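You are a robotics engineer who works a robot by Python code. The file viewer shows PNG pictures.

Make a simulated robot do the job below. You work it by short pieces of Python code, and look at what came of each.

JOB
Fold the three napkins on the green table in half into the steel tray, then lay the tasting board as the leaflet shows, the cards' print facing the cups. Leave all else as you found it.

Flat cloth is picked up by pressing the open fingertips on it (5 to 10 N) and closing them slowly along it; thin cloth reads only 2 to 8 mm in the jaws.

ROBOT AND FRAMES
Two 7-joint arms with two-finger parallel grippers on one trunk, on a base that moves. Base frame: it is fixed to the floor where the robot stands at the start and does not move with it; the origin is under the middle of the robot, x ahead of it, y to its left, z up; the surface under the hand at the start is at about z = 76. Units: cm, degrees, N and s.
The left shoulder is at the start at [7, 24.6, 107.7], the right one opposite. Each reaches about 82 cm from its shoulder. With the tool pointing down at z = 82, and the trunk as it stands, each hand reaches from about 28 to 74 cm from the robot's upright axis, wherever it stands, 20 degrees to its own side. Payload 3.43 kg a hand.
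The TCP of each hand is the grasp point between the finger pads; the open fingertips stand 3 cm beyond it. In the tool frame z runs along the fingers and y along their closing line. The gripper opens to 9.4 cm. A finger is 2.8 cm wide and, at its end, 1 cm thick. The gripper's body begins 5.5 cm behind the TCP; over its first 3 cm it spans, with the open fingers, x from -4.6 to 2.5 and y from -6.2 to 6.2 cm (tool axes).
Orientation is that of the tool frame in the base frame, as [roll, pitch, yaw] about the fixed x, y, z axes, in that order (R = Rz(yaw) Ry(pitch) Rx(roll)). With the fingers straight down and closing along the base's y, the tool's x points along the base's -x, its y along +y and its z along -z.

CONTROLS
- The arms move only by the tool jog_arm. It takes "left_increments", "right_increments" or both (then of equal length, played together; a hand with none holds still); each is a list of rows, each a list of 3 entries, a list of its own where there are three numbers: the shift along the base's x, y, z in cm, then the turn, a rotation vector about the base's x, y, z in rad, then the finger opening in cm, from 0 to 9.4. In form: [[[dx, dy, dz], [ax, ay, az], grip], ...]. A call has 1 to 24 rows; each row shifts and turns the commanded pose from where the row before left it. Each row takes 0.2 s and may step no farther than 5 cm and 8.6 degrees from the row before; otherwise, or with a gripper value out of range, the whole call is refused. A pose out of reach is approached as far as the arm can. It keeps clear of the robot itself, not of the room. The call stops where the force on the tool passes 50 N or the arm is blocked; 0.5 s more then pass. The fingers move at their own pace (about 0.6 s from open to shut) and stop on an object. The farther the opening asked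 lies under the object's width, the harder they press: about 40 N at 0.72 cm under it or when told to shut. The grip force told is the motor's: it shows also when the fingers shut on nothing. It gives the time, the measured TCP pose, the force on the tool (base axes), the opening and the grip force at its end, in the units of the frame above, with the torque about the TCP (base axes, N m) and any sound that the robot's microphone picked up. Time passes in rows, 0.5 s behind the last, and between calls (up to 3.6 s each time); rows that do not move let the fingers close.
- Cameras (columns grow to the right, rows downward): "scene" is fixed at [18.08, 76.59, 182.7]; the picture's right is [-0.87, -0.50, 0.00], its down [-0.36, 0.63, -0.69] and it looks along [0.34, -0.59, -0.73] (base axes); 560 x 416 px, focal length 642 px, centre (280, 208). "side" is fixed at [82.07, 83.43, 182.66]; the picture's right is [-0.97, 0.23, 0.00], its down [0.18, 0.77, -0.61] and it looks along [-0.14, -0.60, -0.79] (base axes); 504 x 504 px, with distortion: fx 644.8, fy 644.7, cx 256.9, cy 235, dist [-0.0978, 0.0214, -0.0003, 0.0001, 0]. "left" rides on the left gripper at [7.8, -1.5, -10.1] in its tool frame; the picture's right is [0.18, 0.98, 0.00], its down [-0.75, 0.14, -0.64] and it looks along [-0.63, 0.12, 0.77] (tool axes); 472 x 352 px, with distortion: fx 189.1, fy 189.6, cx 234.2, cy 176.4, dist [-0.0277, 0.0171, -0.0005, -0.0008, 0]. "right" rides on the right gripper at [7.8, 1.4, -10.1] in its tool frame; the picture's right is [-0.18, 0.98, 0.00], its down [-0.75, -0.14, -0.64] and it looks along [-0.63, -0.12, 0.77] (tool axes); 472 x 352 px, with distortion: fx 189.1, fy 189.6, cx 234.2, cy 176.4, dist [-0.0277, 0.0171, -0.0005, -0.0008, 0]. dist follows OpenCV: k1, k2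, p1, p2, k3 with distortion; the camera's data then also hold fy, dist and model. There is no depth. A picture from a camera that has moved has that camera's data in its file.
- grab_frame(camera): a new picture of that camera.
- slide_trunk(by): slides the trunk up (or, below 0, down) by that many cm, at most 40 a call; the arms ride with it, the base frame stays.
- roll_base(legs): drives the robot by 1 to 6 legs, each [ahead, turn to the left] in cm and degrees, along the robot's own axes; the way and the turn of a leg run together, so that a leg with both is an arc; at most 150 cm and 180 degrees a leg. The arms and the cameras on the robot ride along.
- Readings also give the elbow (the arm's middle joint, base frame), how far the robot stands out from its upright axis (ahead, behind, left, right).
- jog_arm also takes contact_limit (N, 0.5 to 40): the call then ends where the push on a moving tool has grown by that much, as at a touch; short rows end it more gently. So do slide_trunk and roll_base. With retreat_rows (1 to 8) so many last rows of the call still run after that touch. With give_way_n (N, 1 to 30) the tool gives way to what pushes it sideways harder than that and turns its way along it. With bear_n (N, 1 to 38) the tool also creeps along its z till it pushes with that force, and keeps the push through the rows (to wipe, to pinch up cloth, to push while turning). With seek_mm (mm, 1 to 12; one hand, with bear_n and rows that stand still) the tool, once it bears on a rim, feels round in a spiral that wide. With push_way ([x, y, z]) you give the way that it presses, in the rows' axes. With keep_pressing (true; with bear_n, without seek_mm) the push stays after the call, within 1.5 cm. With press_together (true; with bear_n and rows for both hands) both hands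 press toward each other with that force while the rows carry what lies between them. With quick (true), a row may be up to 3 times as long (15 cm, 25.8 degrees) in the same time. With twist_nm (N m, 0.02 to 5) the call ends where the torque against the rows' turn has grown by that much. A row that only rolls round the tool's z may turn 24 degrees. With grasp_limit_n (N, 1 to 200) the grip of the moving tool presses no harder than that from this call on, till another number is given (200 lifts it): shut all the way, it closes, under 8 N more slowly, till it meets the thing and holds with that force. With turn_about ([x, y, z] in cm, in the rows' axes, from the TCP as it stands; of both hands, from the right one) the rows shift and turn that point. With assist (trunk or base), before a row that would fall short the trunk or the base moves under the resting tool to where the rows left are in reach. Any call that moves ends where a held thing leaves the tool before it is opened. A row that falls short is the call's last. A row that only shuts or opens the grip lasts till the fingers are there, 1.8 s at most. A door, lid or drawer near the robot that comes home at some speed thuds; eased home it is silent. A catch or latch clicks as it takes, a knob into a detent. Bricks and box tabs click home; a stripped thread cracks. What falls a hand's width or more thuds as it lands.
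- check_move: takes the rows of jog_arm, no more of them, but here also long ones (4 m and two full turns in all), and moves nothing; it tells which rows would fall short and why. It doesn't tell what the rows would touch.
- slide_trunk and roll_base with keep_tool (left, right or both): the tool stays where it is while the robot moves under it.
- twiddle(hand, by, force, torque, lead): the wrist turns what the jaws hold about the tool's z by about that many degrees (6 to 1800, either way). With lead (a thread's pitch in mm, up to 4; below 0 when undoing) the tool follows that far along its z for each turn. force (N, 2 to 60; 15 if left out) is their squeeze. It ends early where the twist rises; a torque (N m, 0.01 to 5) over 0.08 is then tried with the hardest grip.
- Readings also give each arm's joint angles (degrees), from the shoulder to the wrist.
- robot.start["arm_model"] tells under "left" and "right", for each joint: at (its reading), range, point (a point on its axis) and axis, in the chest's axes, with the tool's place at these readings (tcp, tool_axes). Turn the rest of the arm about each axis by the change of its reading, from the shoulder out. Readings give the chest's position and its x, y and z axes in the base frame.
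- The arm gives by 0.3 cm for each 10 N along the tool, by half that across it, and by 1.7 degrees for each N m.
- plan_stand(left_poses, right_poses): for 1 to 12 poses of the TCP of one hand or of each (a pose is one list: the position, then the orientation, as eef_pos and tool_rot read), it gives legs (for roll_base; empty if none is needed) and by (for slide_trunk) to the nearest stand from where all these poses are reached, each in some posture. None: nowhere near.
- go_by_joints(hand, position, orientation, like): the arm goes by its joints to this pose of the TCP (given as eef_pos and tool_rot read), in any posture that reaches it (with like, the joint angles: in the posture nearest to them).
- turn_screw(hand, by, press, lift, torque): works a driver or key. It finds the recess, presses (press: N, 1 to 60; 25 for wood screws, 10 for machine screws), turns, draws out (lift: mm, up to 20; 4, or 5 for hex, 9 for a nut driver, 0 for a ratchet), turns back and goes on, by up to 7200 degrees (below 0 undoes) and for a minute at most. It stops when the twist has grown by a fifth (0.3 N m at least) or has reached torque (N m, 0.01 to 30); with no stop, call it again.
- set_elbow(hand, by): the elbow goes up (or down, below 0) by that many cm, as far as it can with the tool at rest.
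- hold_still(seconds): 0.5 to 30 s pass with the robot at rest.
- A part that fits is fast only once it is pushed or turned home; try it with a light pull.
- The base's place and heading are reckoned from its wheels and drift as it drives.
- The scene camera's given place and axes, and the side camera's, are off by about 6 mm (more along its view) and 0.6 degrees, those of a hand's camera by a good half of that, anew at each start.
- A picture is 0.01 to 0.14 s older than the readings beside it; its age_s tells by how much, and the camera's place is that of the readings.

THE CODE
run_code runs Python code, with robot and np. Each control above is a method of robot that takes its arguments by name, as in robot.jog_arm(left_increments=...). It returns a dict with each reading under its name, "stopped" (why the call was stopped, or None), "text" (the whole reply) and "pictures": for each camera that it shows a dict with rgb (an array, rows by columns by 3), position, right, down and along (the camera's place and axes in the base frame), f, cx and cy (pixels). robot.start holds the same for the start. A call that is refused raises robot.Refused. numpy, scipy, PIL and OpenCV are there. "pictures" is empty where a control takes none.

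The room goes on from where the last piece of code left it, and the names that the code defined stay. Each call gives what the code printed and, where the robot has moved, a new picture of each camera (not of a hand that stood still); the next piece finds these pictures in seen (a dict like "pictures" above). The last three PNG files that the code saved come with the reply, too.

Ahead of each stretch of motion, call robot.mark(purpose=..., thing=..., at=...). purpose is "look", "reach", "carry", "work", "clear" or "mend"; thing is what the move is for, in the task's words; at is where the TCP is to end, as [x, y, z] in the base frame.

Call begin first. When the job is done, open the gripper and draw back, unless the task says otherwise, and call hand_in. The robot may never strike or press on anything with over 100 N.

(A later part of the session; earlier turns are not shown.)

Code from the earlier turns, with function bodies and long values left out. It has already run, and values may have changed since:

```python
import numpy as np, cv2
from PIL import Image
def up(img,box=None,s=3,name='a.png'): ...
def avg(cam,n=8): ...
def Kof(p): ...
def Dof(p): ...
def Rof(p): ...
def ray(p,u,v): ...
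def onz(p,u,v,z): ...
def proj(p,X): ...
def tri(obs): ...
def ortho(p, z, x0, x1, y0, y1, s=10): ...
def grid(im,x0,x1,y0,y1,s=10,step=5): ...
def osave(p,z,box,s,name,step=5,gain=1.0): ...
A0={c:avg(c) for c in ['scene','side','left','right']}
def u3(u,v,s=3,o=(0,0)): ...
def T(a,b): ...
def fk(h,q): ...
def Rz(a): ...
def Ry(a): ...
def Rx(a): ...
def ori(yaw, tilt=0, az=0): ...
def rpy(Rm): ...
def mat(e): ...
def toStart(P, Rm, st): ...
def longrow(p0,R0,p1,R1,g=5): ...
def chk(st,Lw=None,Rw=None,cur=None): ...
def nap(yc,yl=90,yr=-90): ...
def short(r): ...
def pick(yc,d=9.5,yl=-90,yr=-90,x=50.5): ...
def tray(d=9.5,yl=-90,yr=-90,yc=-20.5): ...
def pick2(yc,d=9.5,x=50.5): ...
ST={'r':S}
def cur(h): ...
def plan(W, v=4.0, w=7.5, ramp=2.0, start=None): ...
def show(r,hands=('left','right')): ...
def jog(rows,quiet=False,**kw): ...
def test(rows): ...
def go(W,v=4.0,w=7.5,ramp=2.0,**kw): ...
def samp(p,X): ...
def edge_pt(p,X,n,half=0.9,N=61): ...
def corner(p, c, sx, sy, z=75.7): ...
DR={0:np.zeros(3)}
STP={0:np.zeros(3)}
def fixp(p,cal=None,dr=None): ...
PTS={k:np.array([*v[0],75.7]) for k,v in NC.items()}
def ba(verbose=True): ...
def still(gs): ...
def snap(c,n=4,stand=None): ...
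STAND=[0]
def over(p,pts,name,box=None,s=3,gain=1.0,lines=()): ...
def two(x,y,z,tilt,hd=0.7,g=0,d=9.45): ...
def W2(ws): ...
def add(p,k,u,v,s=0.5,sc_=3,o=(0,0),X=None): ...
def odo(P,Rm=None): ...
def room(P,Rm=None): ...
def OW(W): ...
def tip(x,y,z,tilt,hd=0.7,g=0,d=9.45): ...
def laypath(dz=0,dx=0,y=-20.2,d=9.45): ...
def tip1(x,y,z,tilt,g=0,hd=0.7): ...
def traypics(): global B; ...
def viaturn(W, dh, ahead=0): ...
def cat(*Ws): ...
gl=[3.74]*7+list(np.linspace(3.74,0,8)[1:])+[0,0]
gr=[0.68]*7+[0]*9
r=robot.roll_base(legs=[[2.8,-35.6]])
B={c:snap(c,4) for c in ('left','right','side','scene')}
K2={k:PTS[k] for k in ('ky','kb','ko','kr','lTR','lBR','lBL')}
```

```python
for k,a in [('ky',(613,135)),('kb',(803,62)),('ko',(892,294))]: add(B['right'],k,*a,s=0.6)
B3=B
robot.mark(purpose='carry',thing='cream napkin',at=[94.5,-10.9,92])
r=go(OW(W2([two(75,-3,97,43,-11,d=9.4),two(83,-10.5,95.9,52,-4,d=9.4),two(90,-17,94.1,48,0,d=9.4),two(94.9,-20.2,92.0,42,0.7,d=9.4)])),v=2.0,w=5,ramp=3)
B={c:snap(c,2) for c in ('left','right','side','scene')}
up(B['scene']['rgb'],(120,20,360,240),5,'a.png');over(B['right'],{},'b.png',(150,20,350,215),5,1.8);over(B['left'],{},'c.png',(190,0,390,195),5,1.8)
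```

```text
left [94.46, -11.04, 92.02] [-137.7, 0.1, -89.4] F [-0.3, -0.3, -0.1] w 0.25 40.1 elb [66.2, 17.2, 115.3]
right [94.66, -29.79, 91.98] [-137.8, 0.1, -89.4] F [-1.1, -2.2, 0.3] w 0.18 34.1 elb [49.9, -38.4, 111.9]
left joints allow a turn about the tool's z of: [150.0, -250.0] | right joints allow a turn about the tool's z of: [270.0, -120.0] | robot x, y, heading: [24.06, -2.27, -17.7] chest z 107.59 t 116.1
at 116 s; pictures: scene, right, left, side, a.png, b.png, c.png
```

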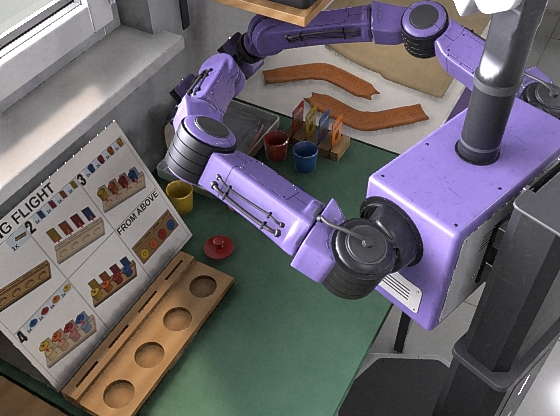

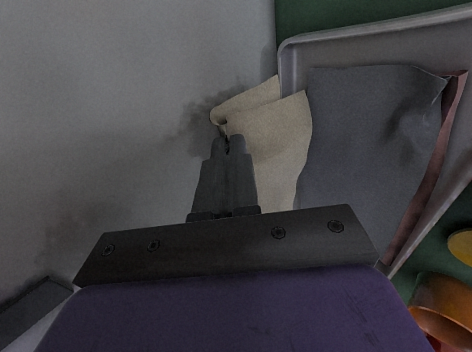

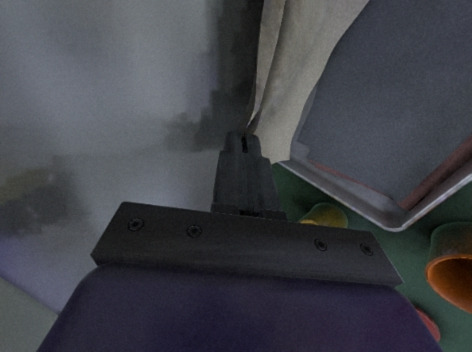

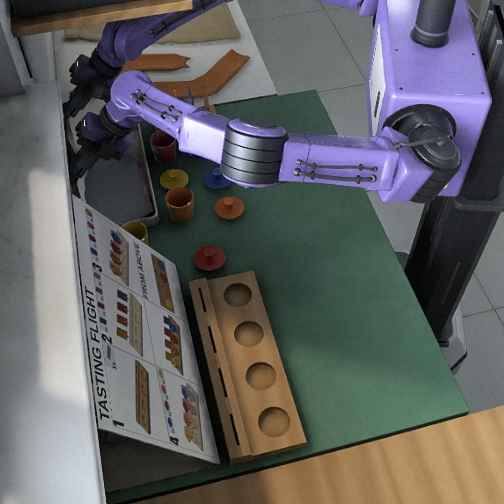

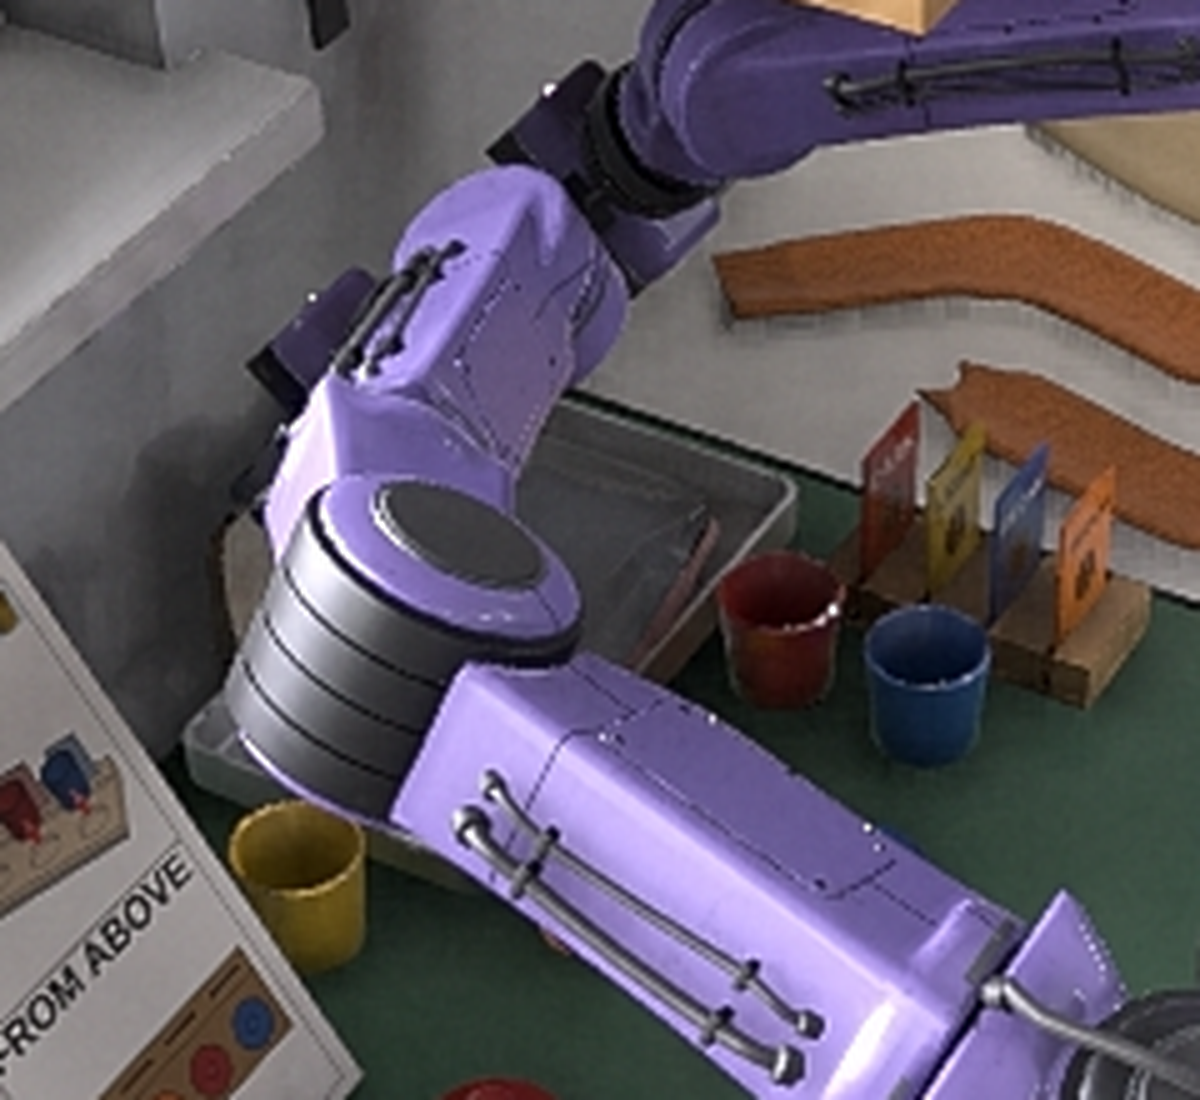

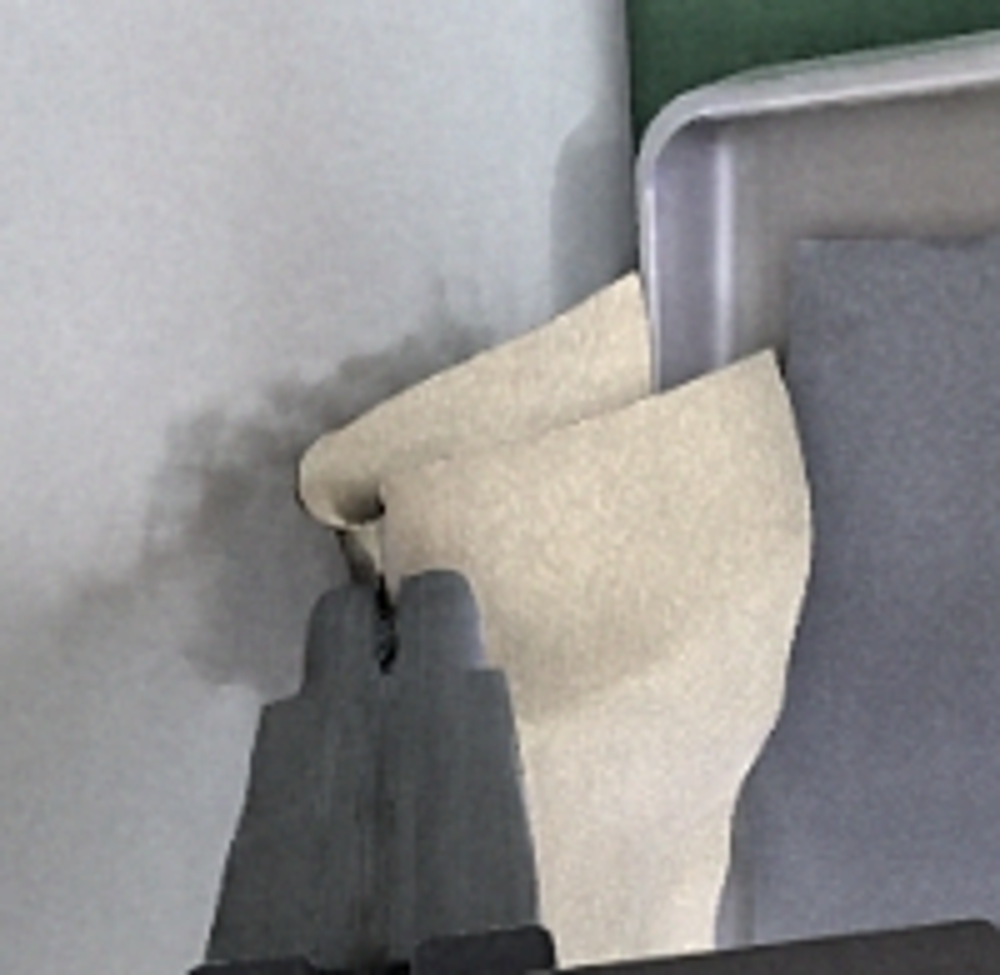

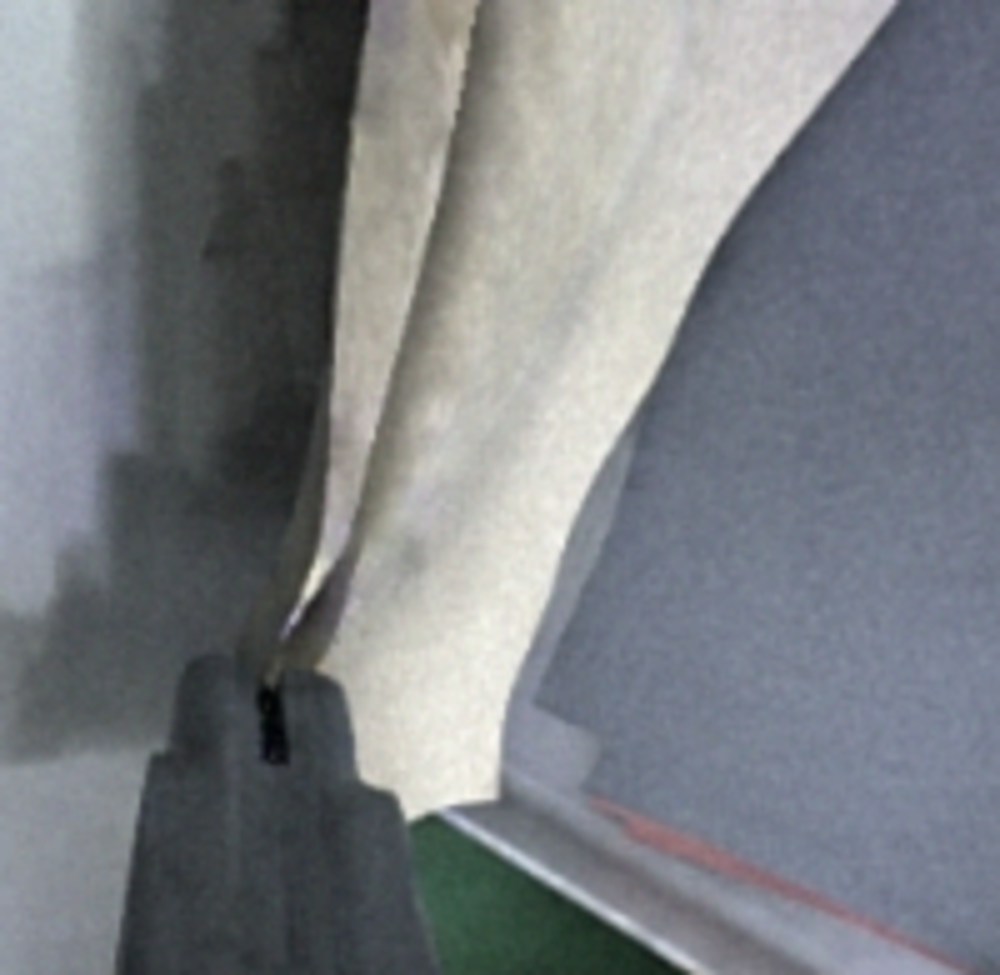

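```python
pr,pl=fixp(B['right']),fixp(B['left'])
for q,z in [((304.4,90),78.6),((312,125),79),((294,195),79.3),((277,74),81)]: print('R',onz(pr,*q,z))
for q,z in [((290,160),79.4),((305,100),79.3),((335,45),79.3),((369,0),79.3)]: print('L',onz(pl,*q,z))
print(room(cur('left')[0]+3*cur('left')[1][:,2]))
```

```text
R [ 96.29 -30.68  78.6 ]
R [ 95.   -27.16  79.  ]
R [ 96.71 -15.3   79.3 ]
R [ 98.   -32.84  81.  ]
L [95.56 -6.03 79.4 ]
L [ 96.91 -13.25  79.3 ]
L [ 96.35 -18.42  79.3 ]
L [ 95.36 -21.48  79.3 ]
[ 96.82 -10.84  89.8 ]
at 116 s; pictures: none, as the robot has not moved
```

```python
robot.mark(purpose='work',thing='cream napkin',at=[85.3,-11,81.9])
ws=[tip(x,-20.2,z,t,d=9.4) for x,z,t in [(97.6,88.1,42),(95.0,87.0,38),(92.3,84.8,30),(89.4,81.9,22),(87.2,79.7,17),(86.3,79.0,16)]]
r=go(OW(W2(ws)),v=0.9,w=3,ramp=2)
traypics()
```

```text
left [84.98, -10.95, 81.84] [-164.3, -0.3, -89.3] F [0.2, 0.3, -0.7] w 0.22 39.9 elb [67.1, 18.1, 111.3]
right [85.22, -29.81, 81.92] [-164.2, -0.2, -89.3] F [-1.3, 0.3, 0.0] w 0.18 33.9 elb [49.5, -39.9, 109.9]
left joints allow a turn about the tool's z of: [140.0, -260.0] | right joints allow a turn about the tool's z of: [260.0, -130.0] | robot x, y, heading: [24.06, -2.27, -17.7] chest z 107.55 t 120.8
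at 121 s; pictures: scene, right, left, side, a.png, b.png, c.png
```

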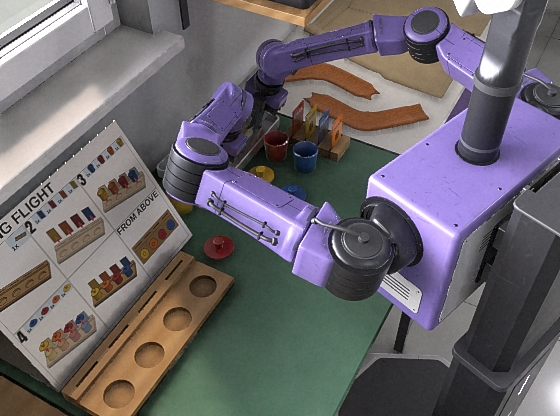

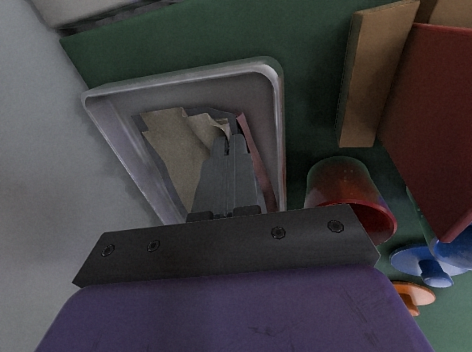

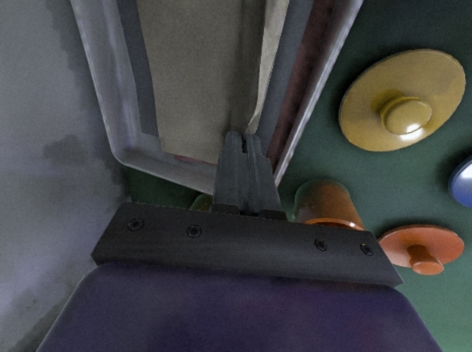

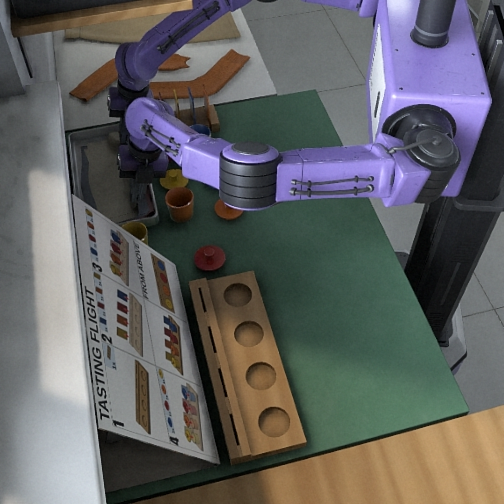

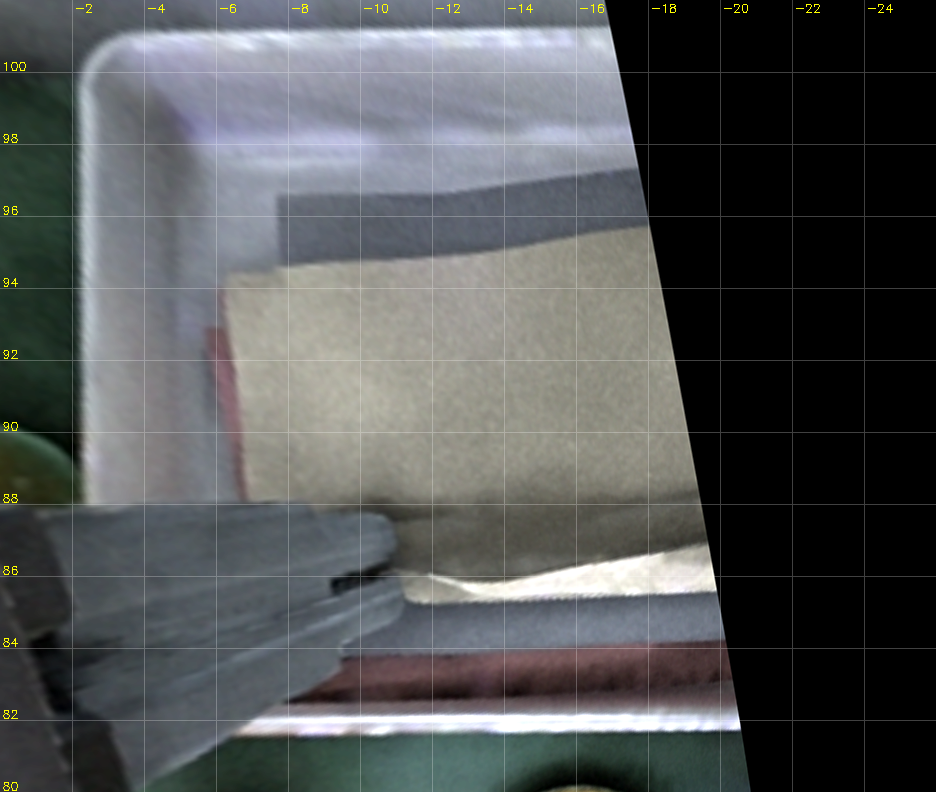

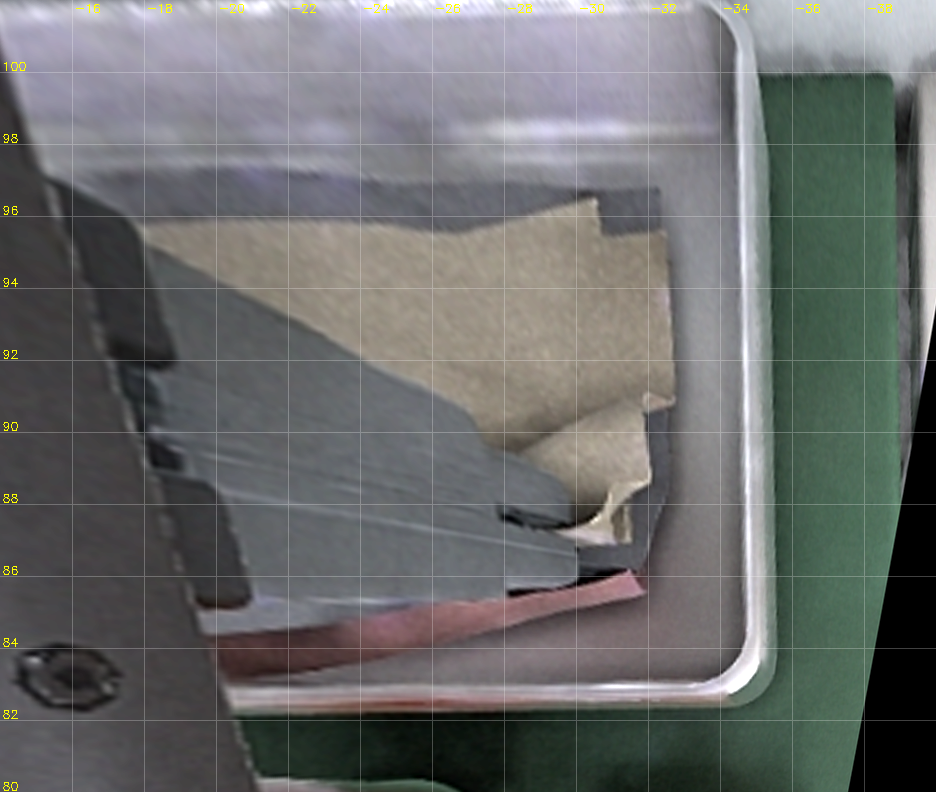

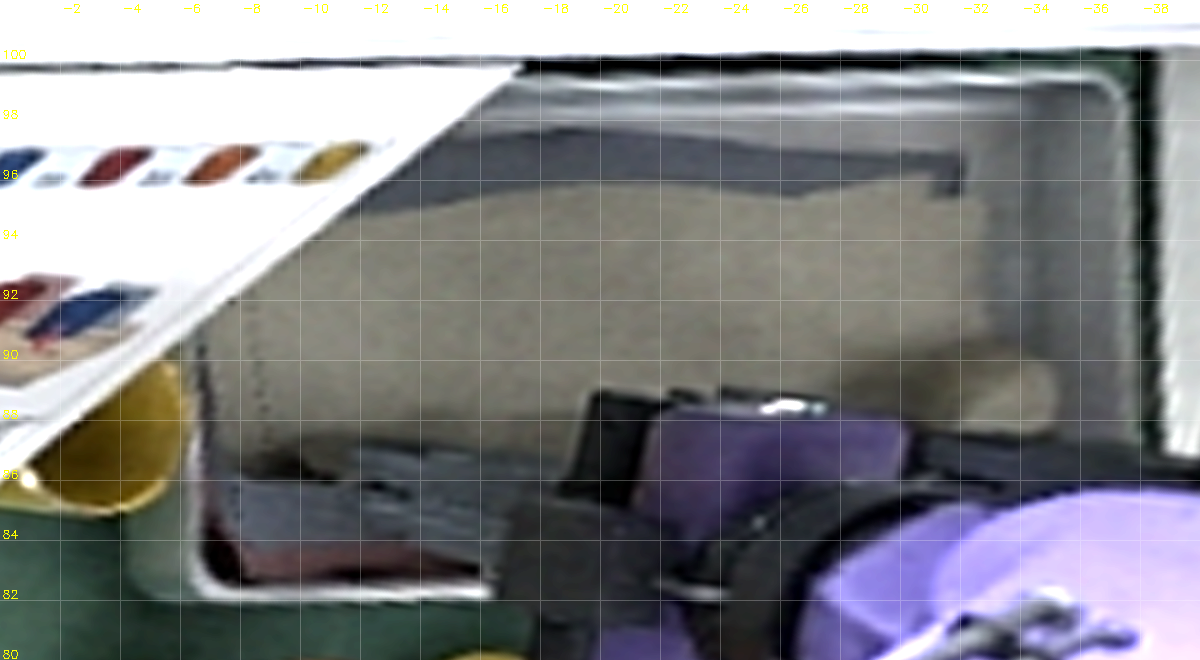

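```python
robot.mark(purpose='clear',thing='cream napkin',at=[83.4,-11,85.8])
rows=plan(OW(W2([tip(86.0,-20.2,79.6,16,g=2,d=9.4),tip(85.2,-20.2,80.8,16,g=2,d=9.4),tip(84.6,-20.2,83,17,g=2,d=9.4)])),v=1.0,w=3,ramp=1.5)
for h in rows:
    for a in rows[h]: a[2]=2.0
    rows[h]=still([1.6,2])+rows[h]
r=jog(rows)
traypics()
```

```text
left [83.22, -11.06, 85.9] [-162.9, 0.4, -89.3] F [-0.9, 0.8, -0.2] w 2.02 0.0 elb [66.6, 18.9, 114.0]
right [83.52, -29.79, 85.84] [-163.3, 0.2, -89.3] F [-0.1, -0.5, -1.1] w 1.98 0.0 elb [47.9, -42.1, 112.6]
left joints allow a turn about the tool's z of: [140.0, -260.0] | right joints allow a turn about the tool's z of: [260.0, -130.0] | robot x, y, heading: [24.06, -2.27, -17.7] chest z 107.52 t 123.3
at 123 s; pictures: scene, right, left, side, a.png, b.png, c.png
```

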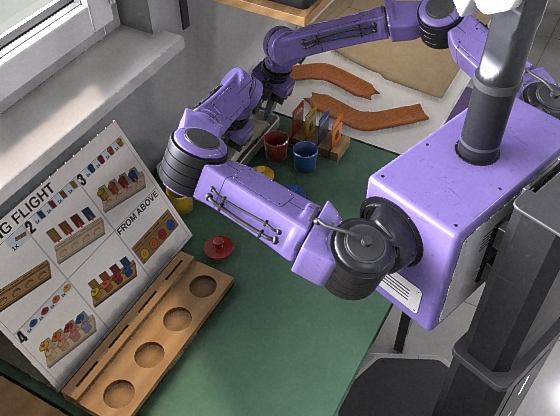

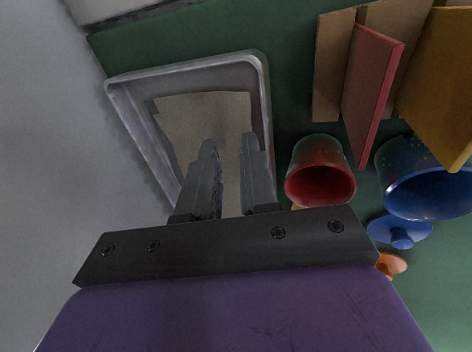

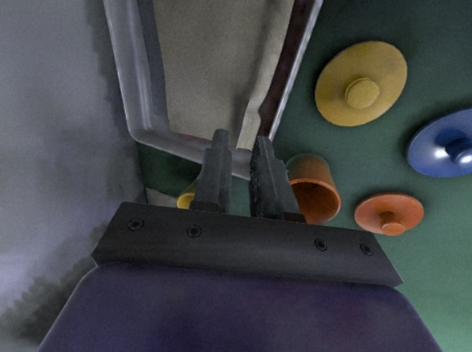

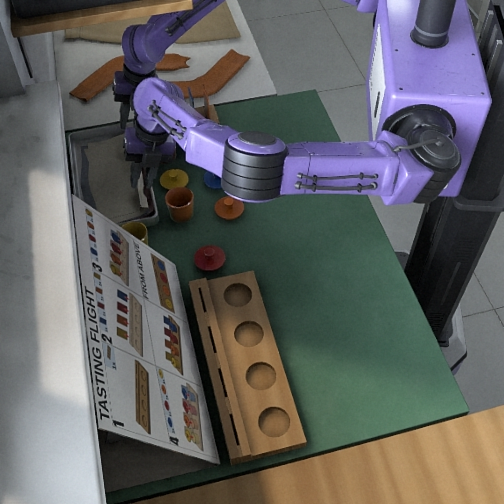

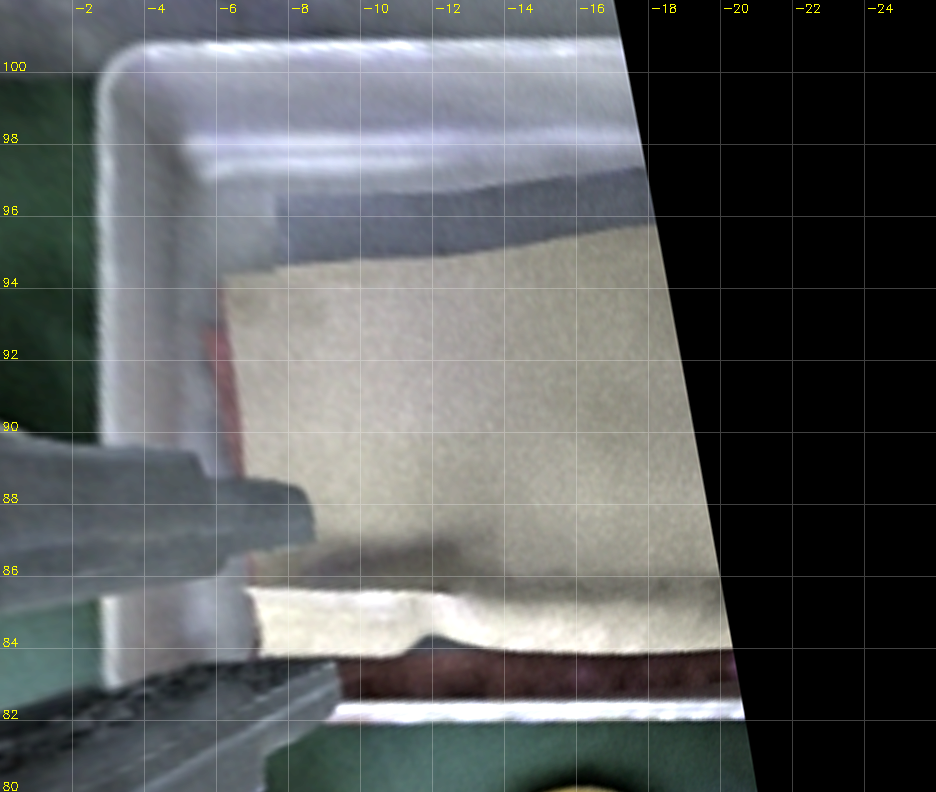

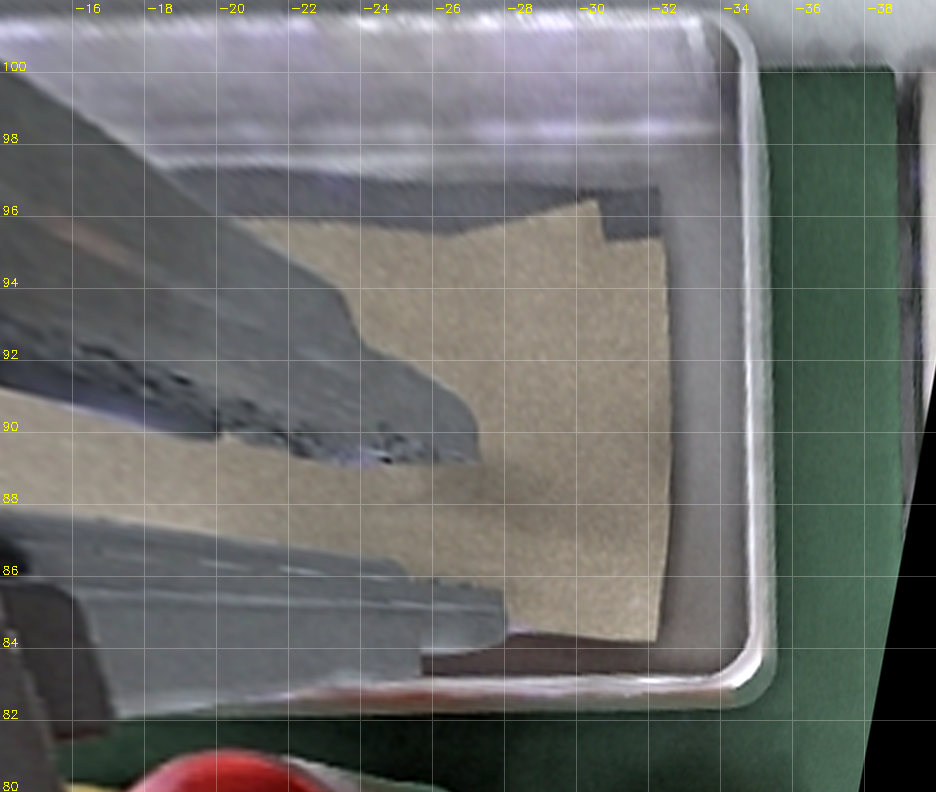

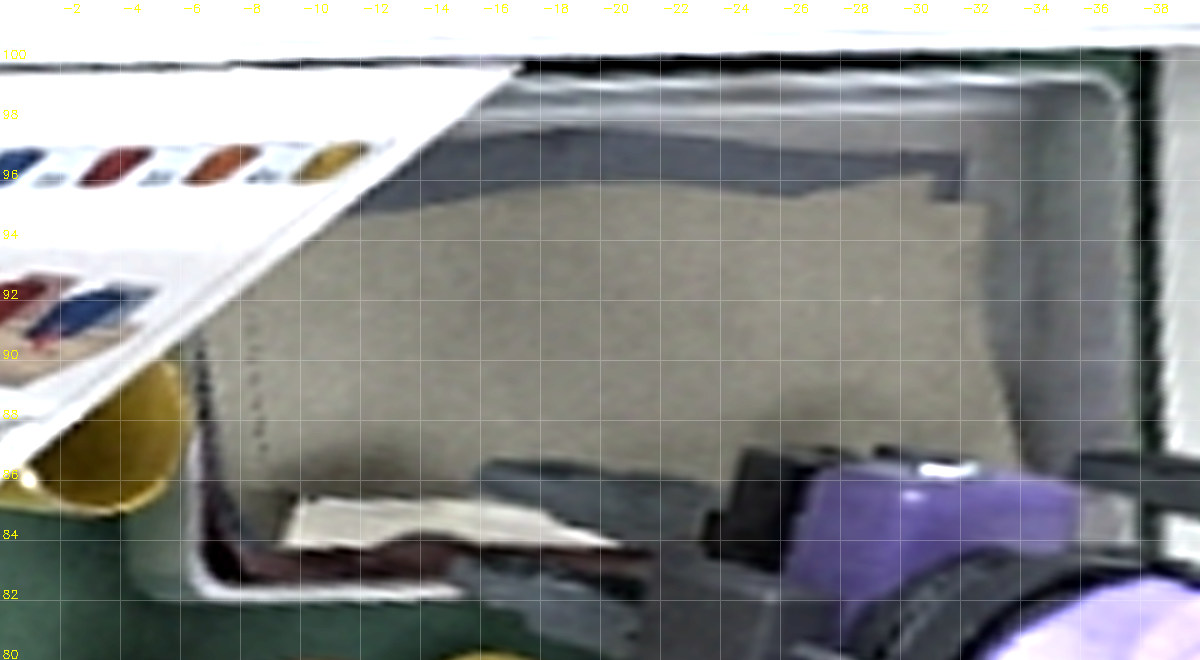

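```python
B4=B
def cardR(hd=0.7,t=30): return ori(-90+hd,t,-90+hd)
robot.mark(purpose='reach',thing='blue card',at=[69,-32.7,84.5])
W={'right':[tip(83.5,-20.6,87.6,31,g=3)[1],tip(73,-24,89,35,g=4)[1],(np.array([53,-42,93.]),ori(-90,15),6)],
   'left':[(np.array([82.5,-11.2,89.5]),ori(-89.3,14),1.8),(np.array([77,-15,91.]),ori(-89.3,14,-60),1.8),(np.array([69.2,-29.6,90.5]),cardR(),1.8)]}
r=go(OW(W),v=4,w=7)
C1={c:snap(c,8) for c in ('left','right','side','scene')}
over(C1['left'],{},'a.png',gain=1.4);over(C1['right'],{},'b.png',gain=1.3);up(C1['side']['rgb'],(40,40,280,260),5,'c.png')
```

```text
right [52.68, -42.2, 92.97] [-164.5, 0.2, -89.9] F [0.4, -0.6, 0.1] w 5.9 0.0 elb [17.3, -56.3, 108.1]
left [68.86, -29.8, 90.5] [179.9, -30.1, -89.0] F [-1.1, 0.9, 0.6] w 1.73 0.0 elb [66.6, 13.2, 109.5]
left joints allow a turn about the tool's z of: [150.0, -230.0] | right joints allow a turn about the tool's z of: [200.0, -140.0] | robot x, y, heading: [24.06, -2.27, -17.7] chest z 107.47 t 126.4
at 126 s; pictures: scene, right, left, side, a.png, b.png, c.png
```

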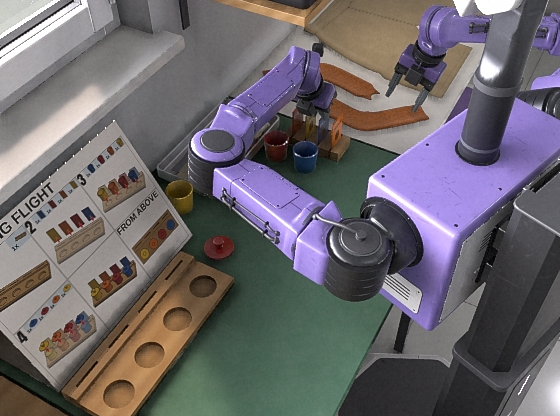

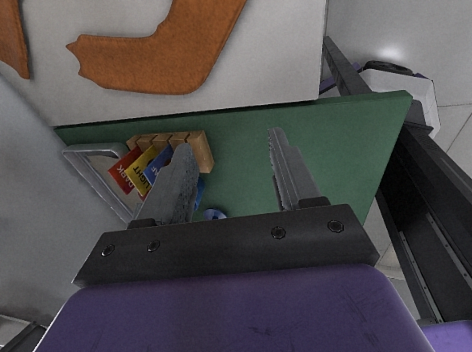

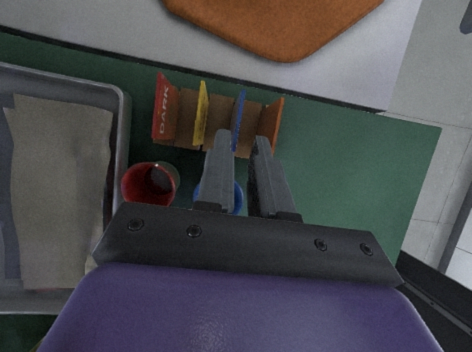

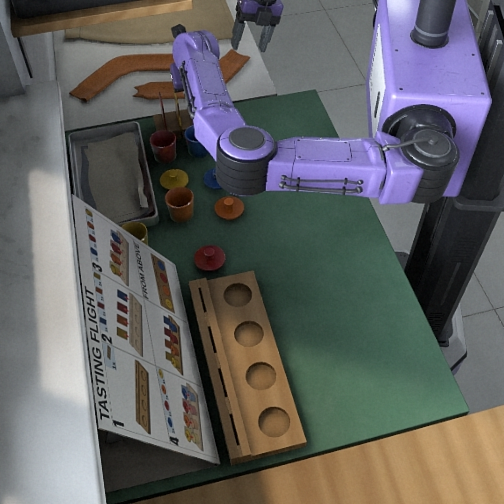

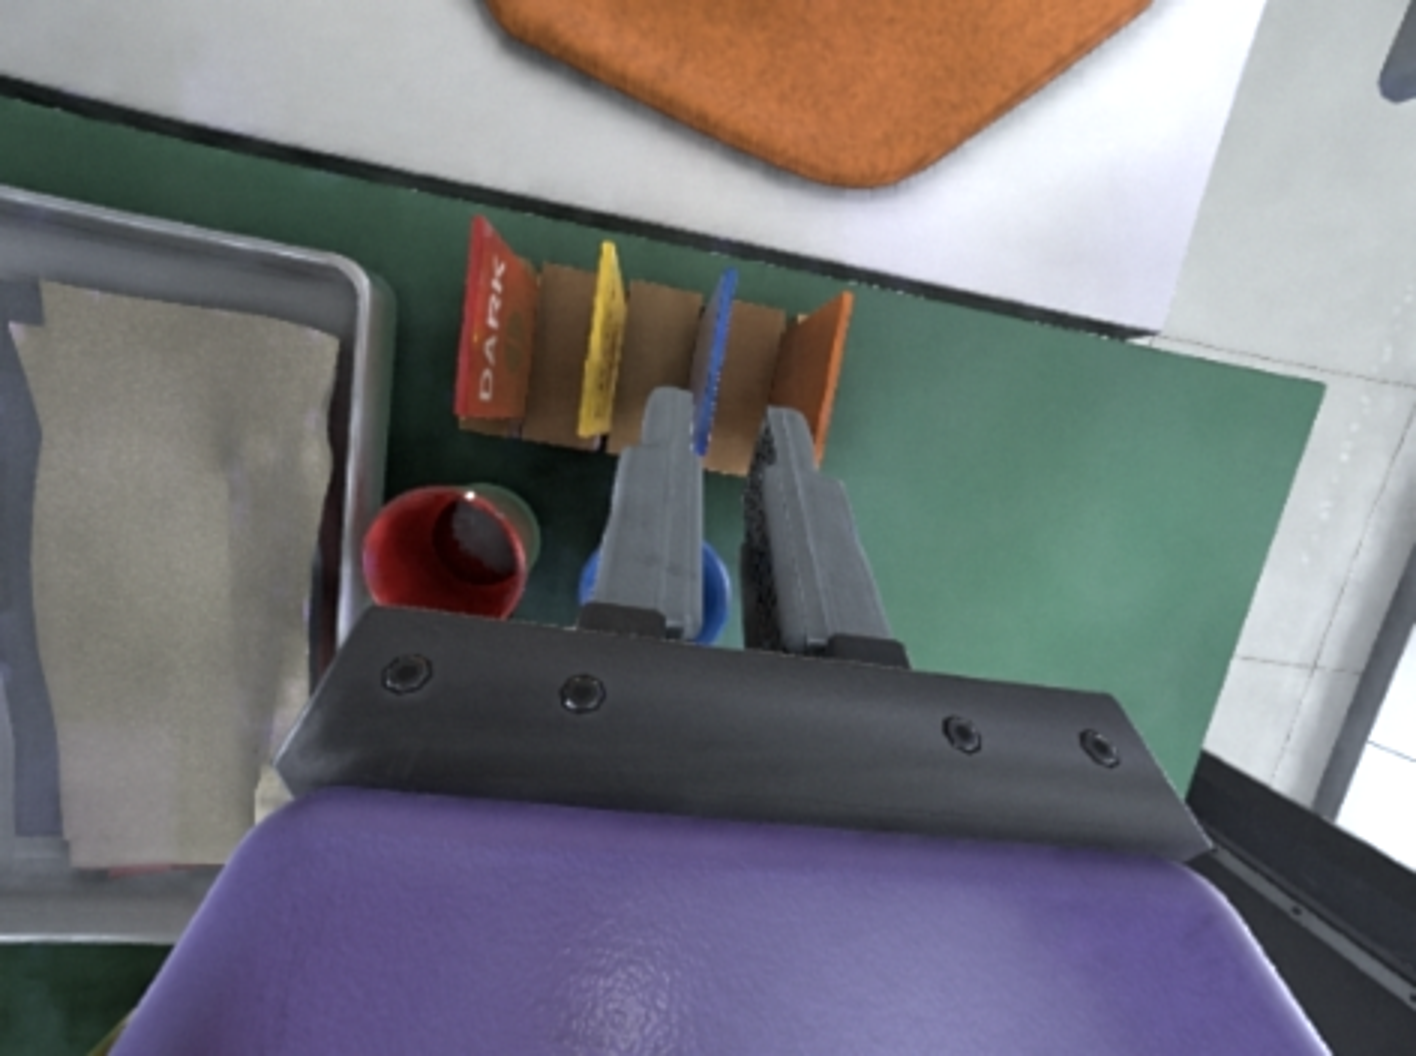

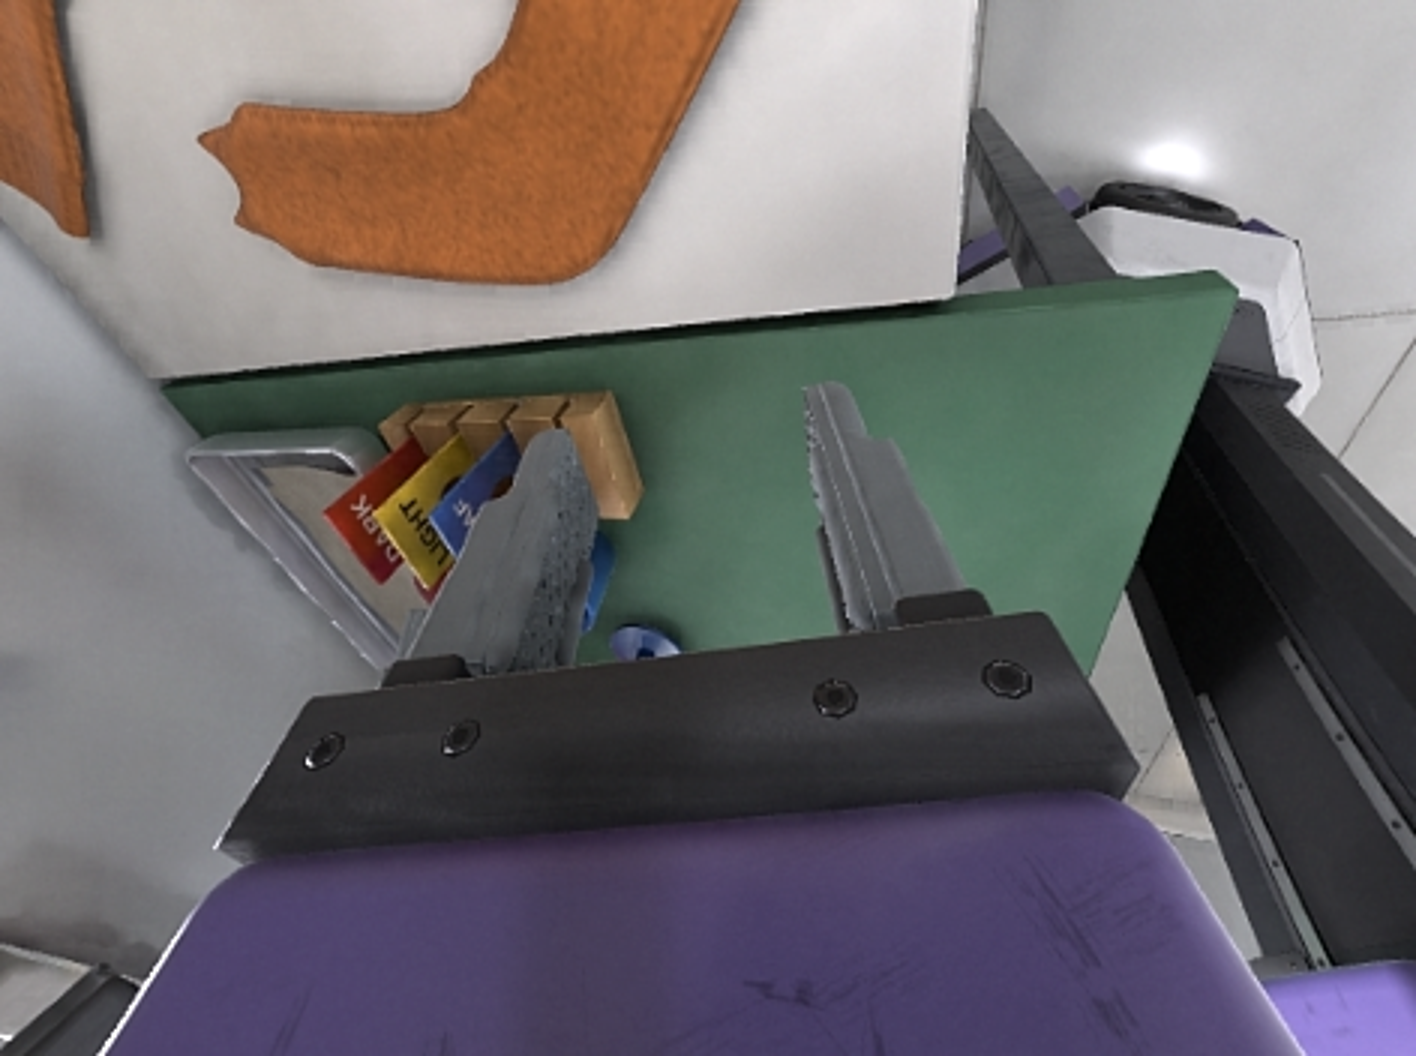

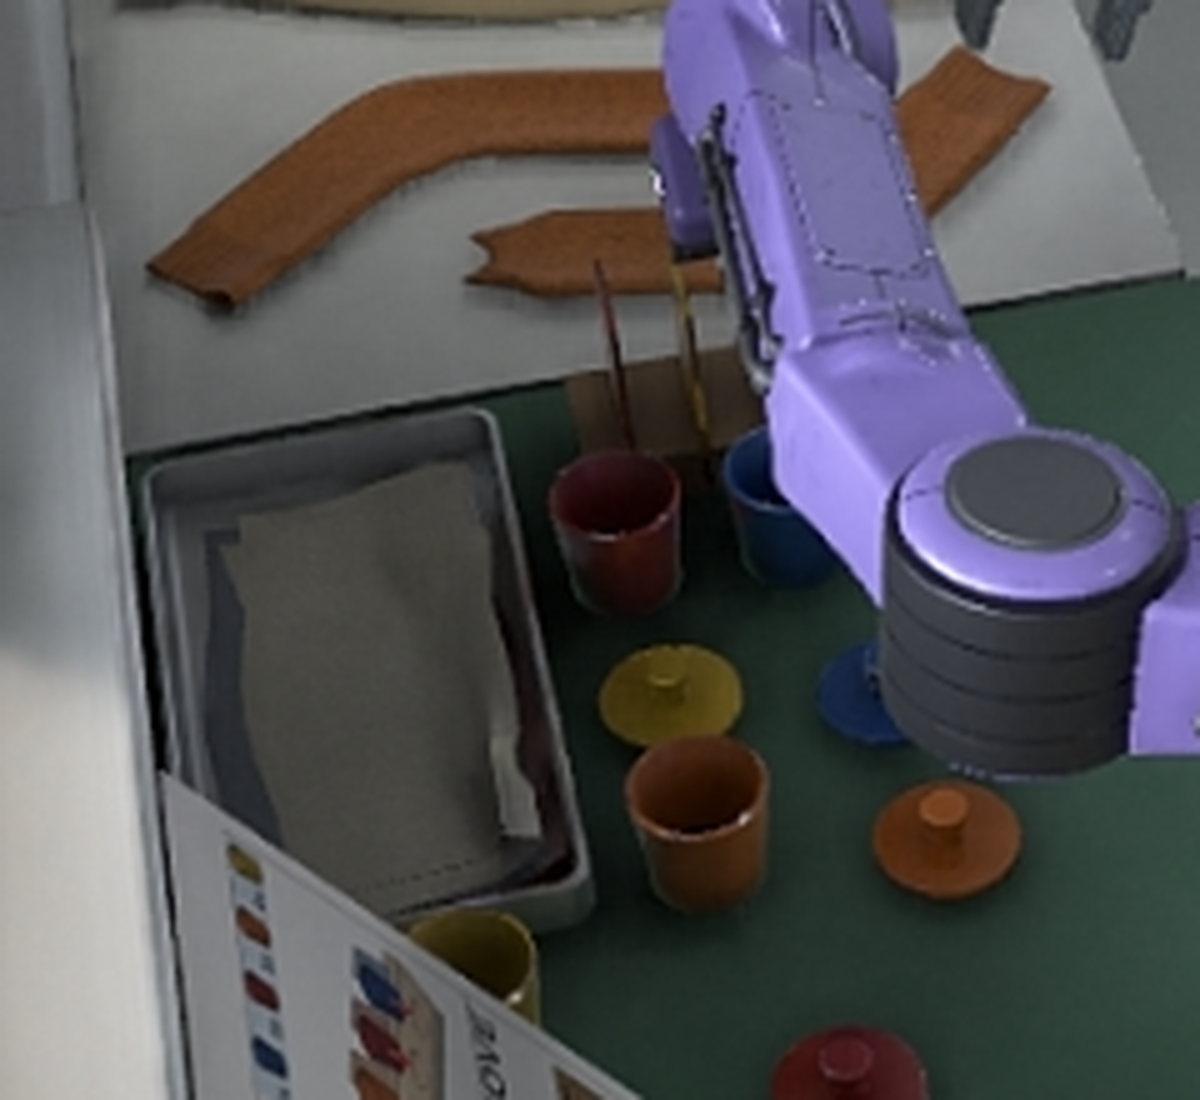

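```python
over(C1['left'],{},'a.png',(140,60,300,170),9,1.5);over(B4['right'],{},'b.png',(300,0,472,190),7,1.8)
im1=over(C1['right'],{},None,(100,120,180,205),9,1.5);im2=over(A0['scene'],{},None,(280,90,360,175),9,1.4)
Image.fromarray(np.hstack([im1,im2])).save('c.png')
```

```text
at 126 s; pictures: a.png, b.png, c.png
```

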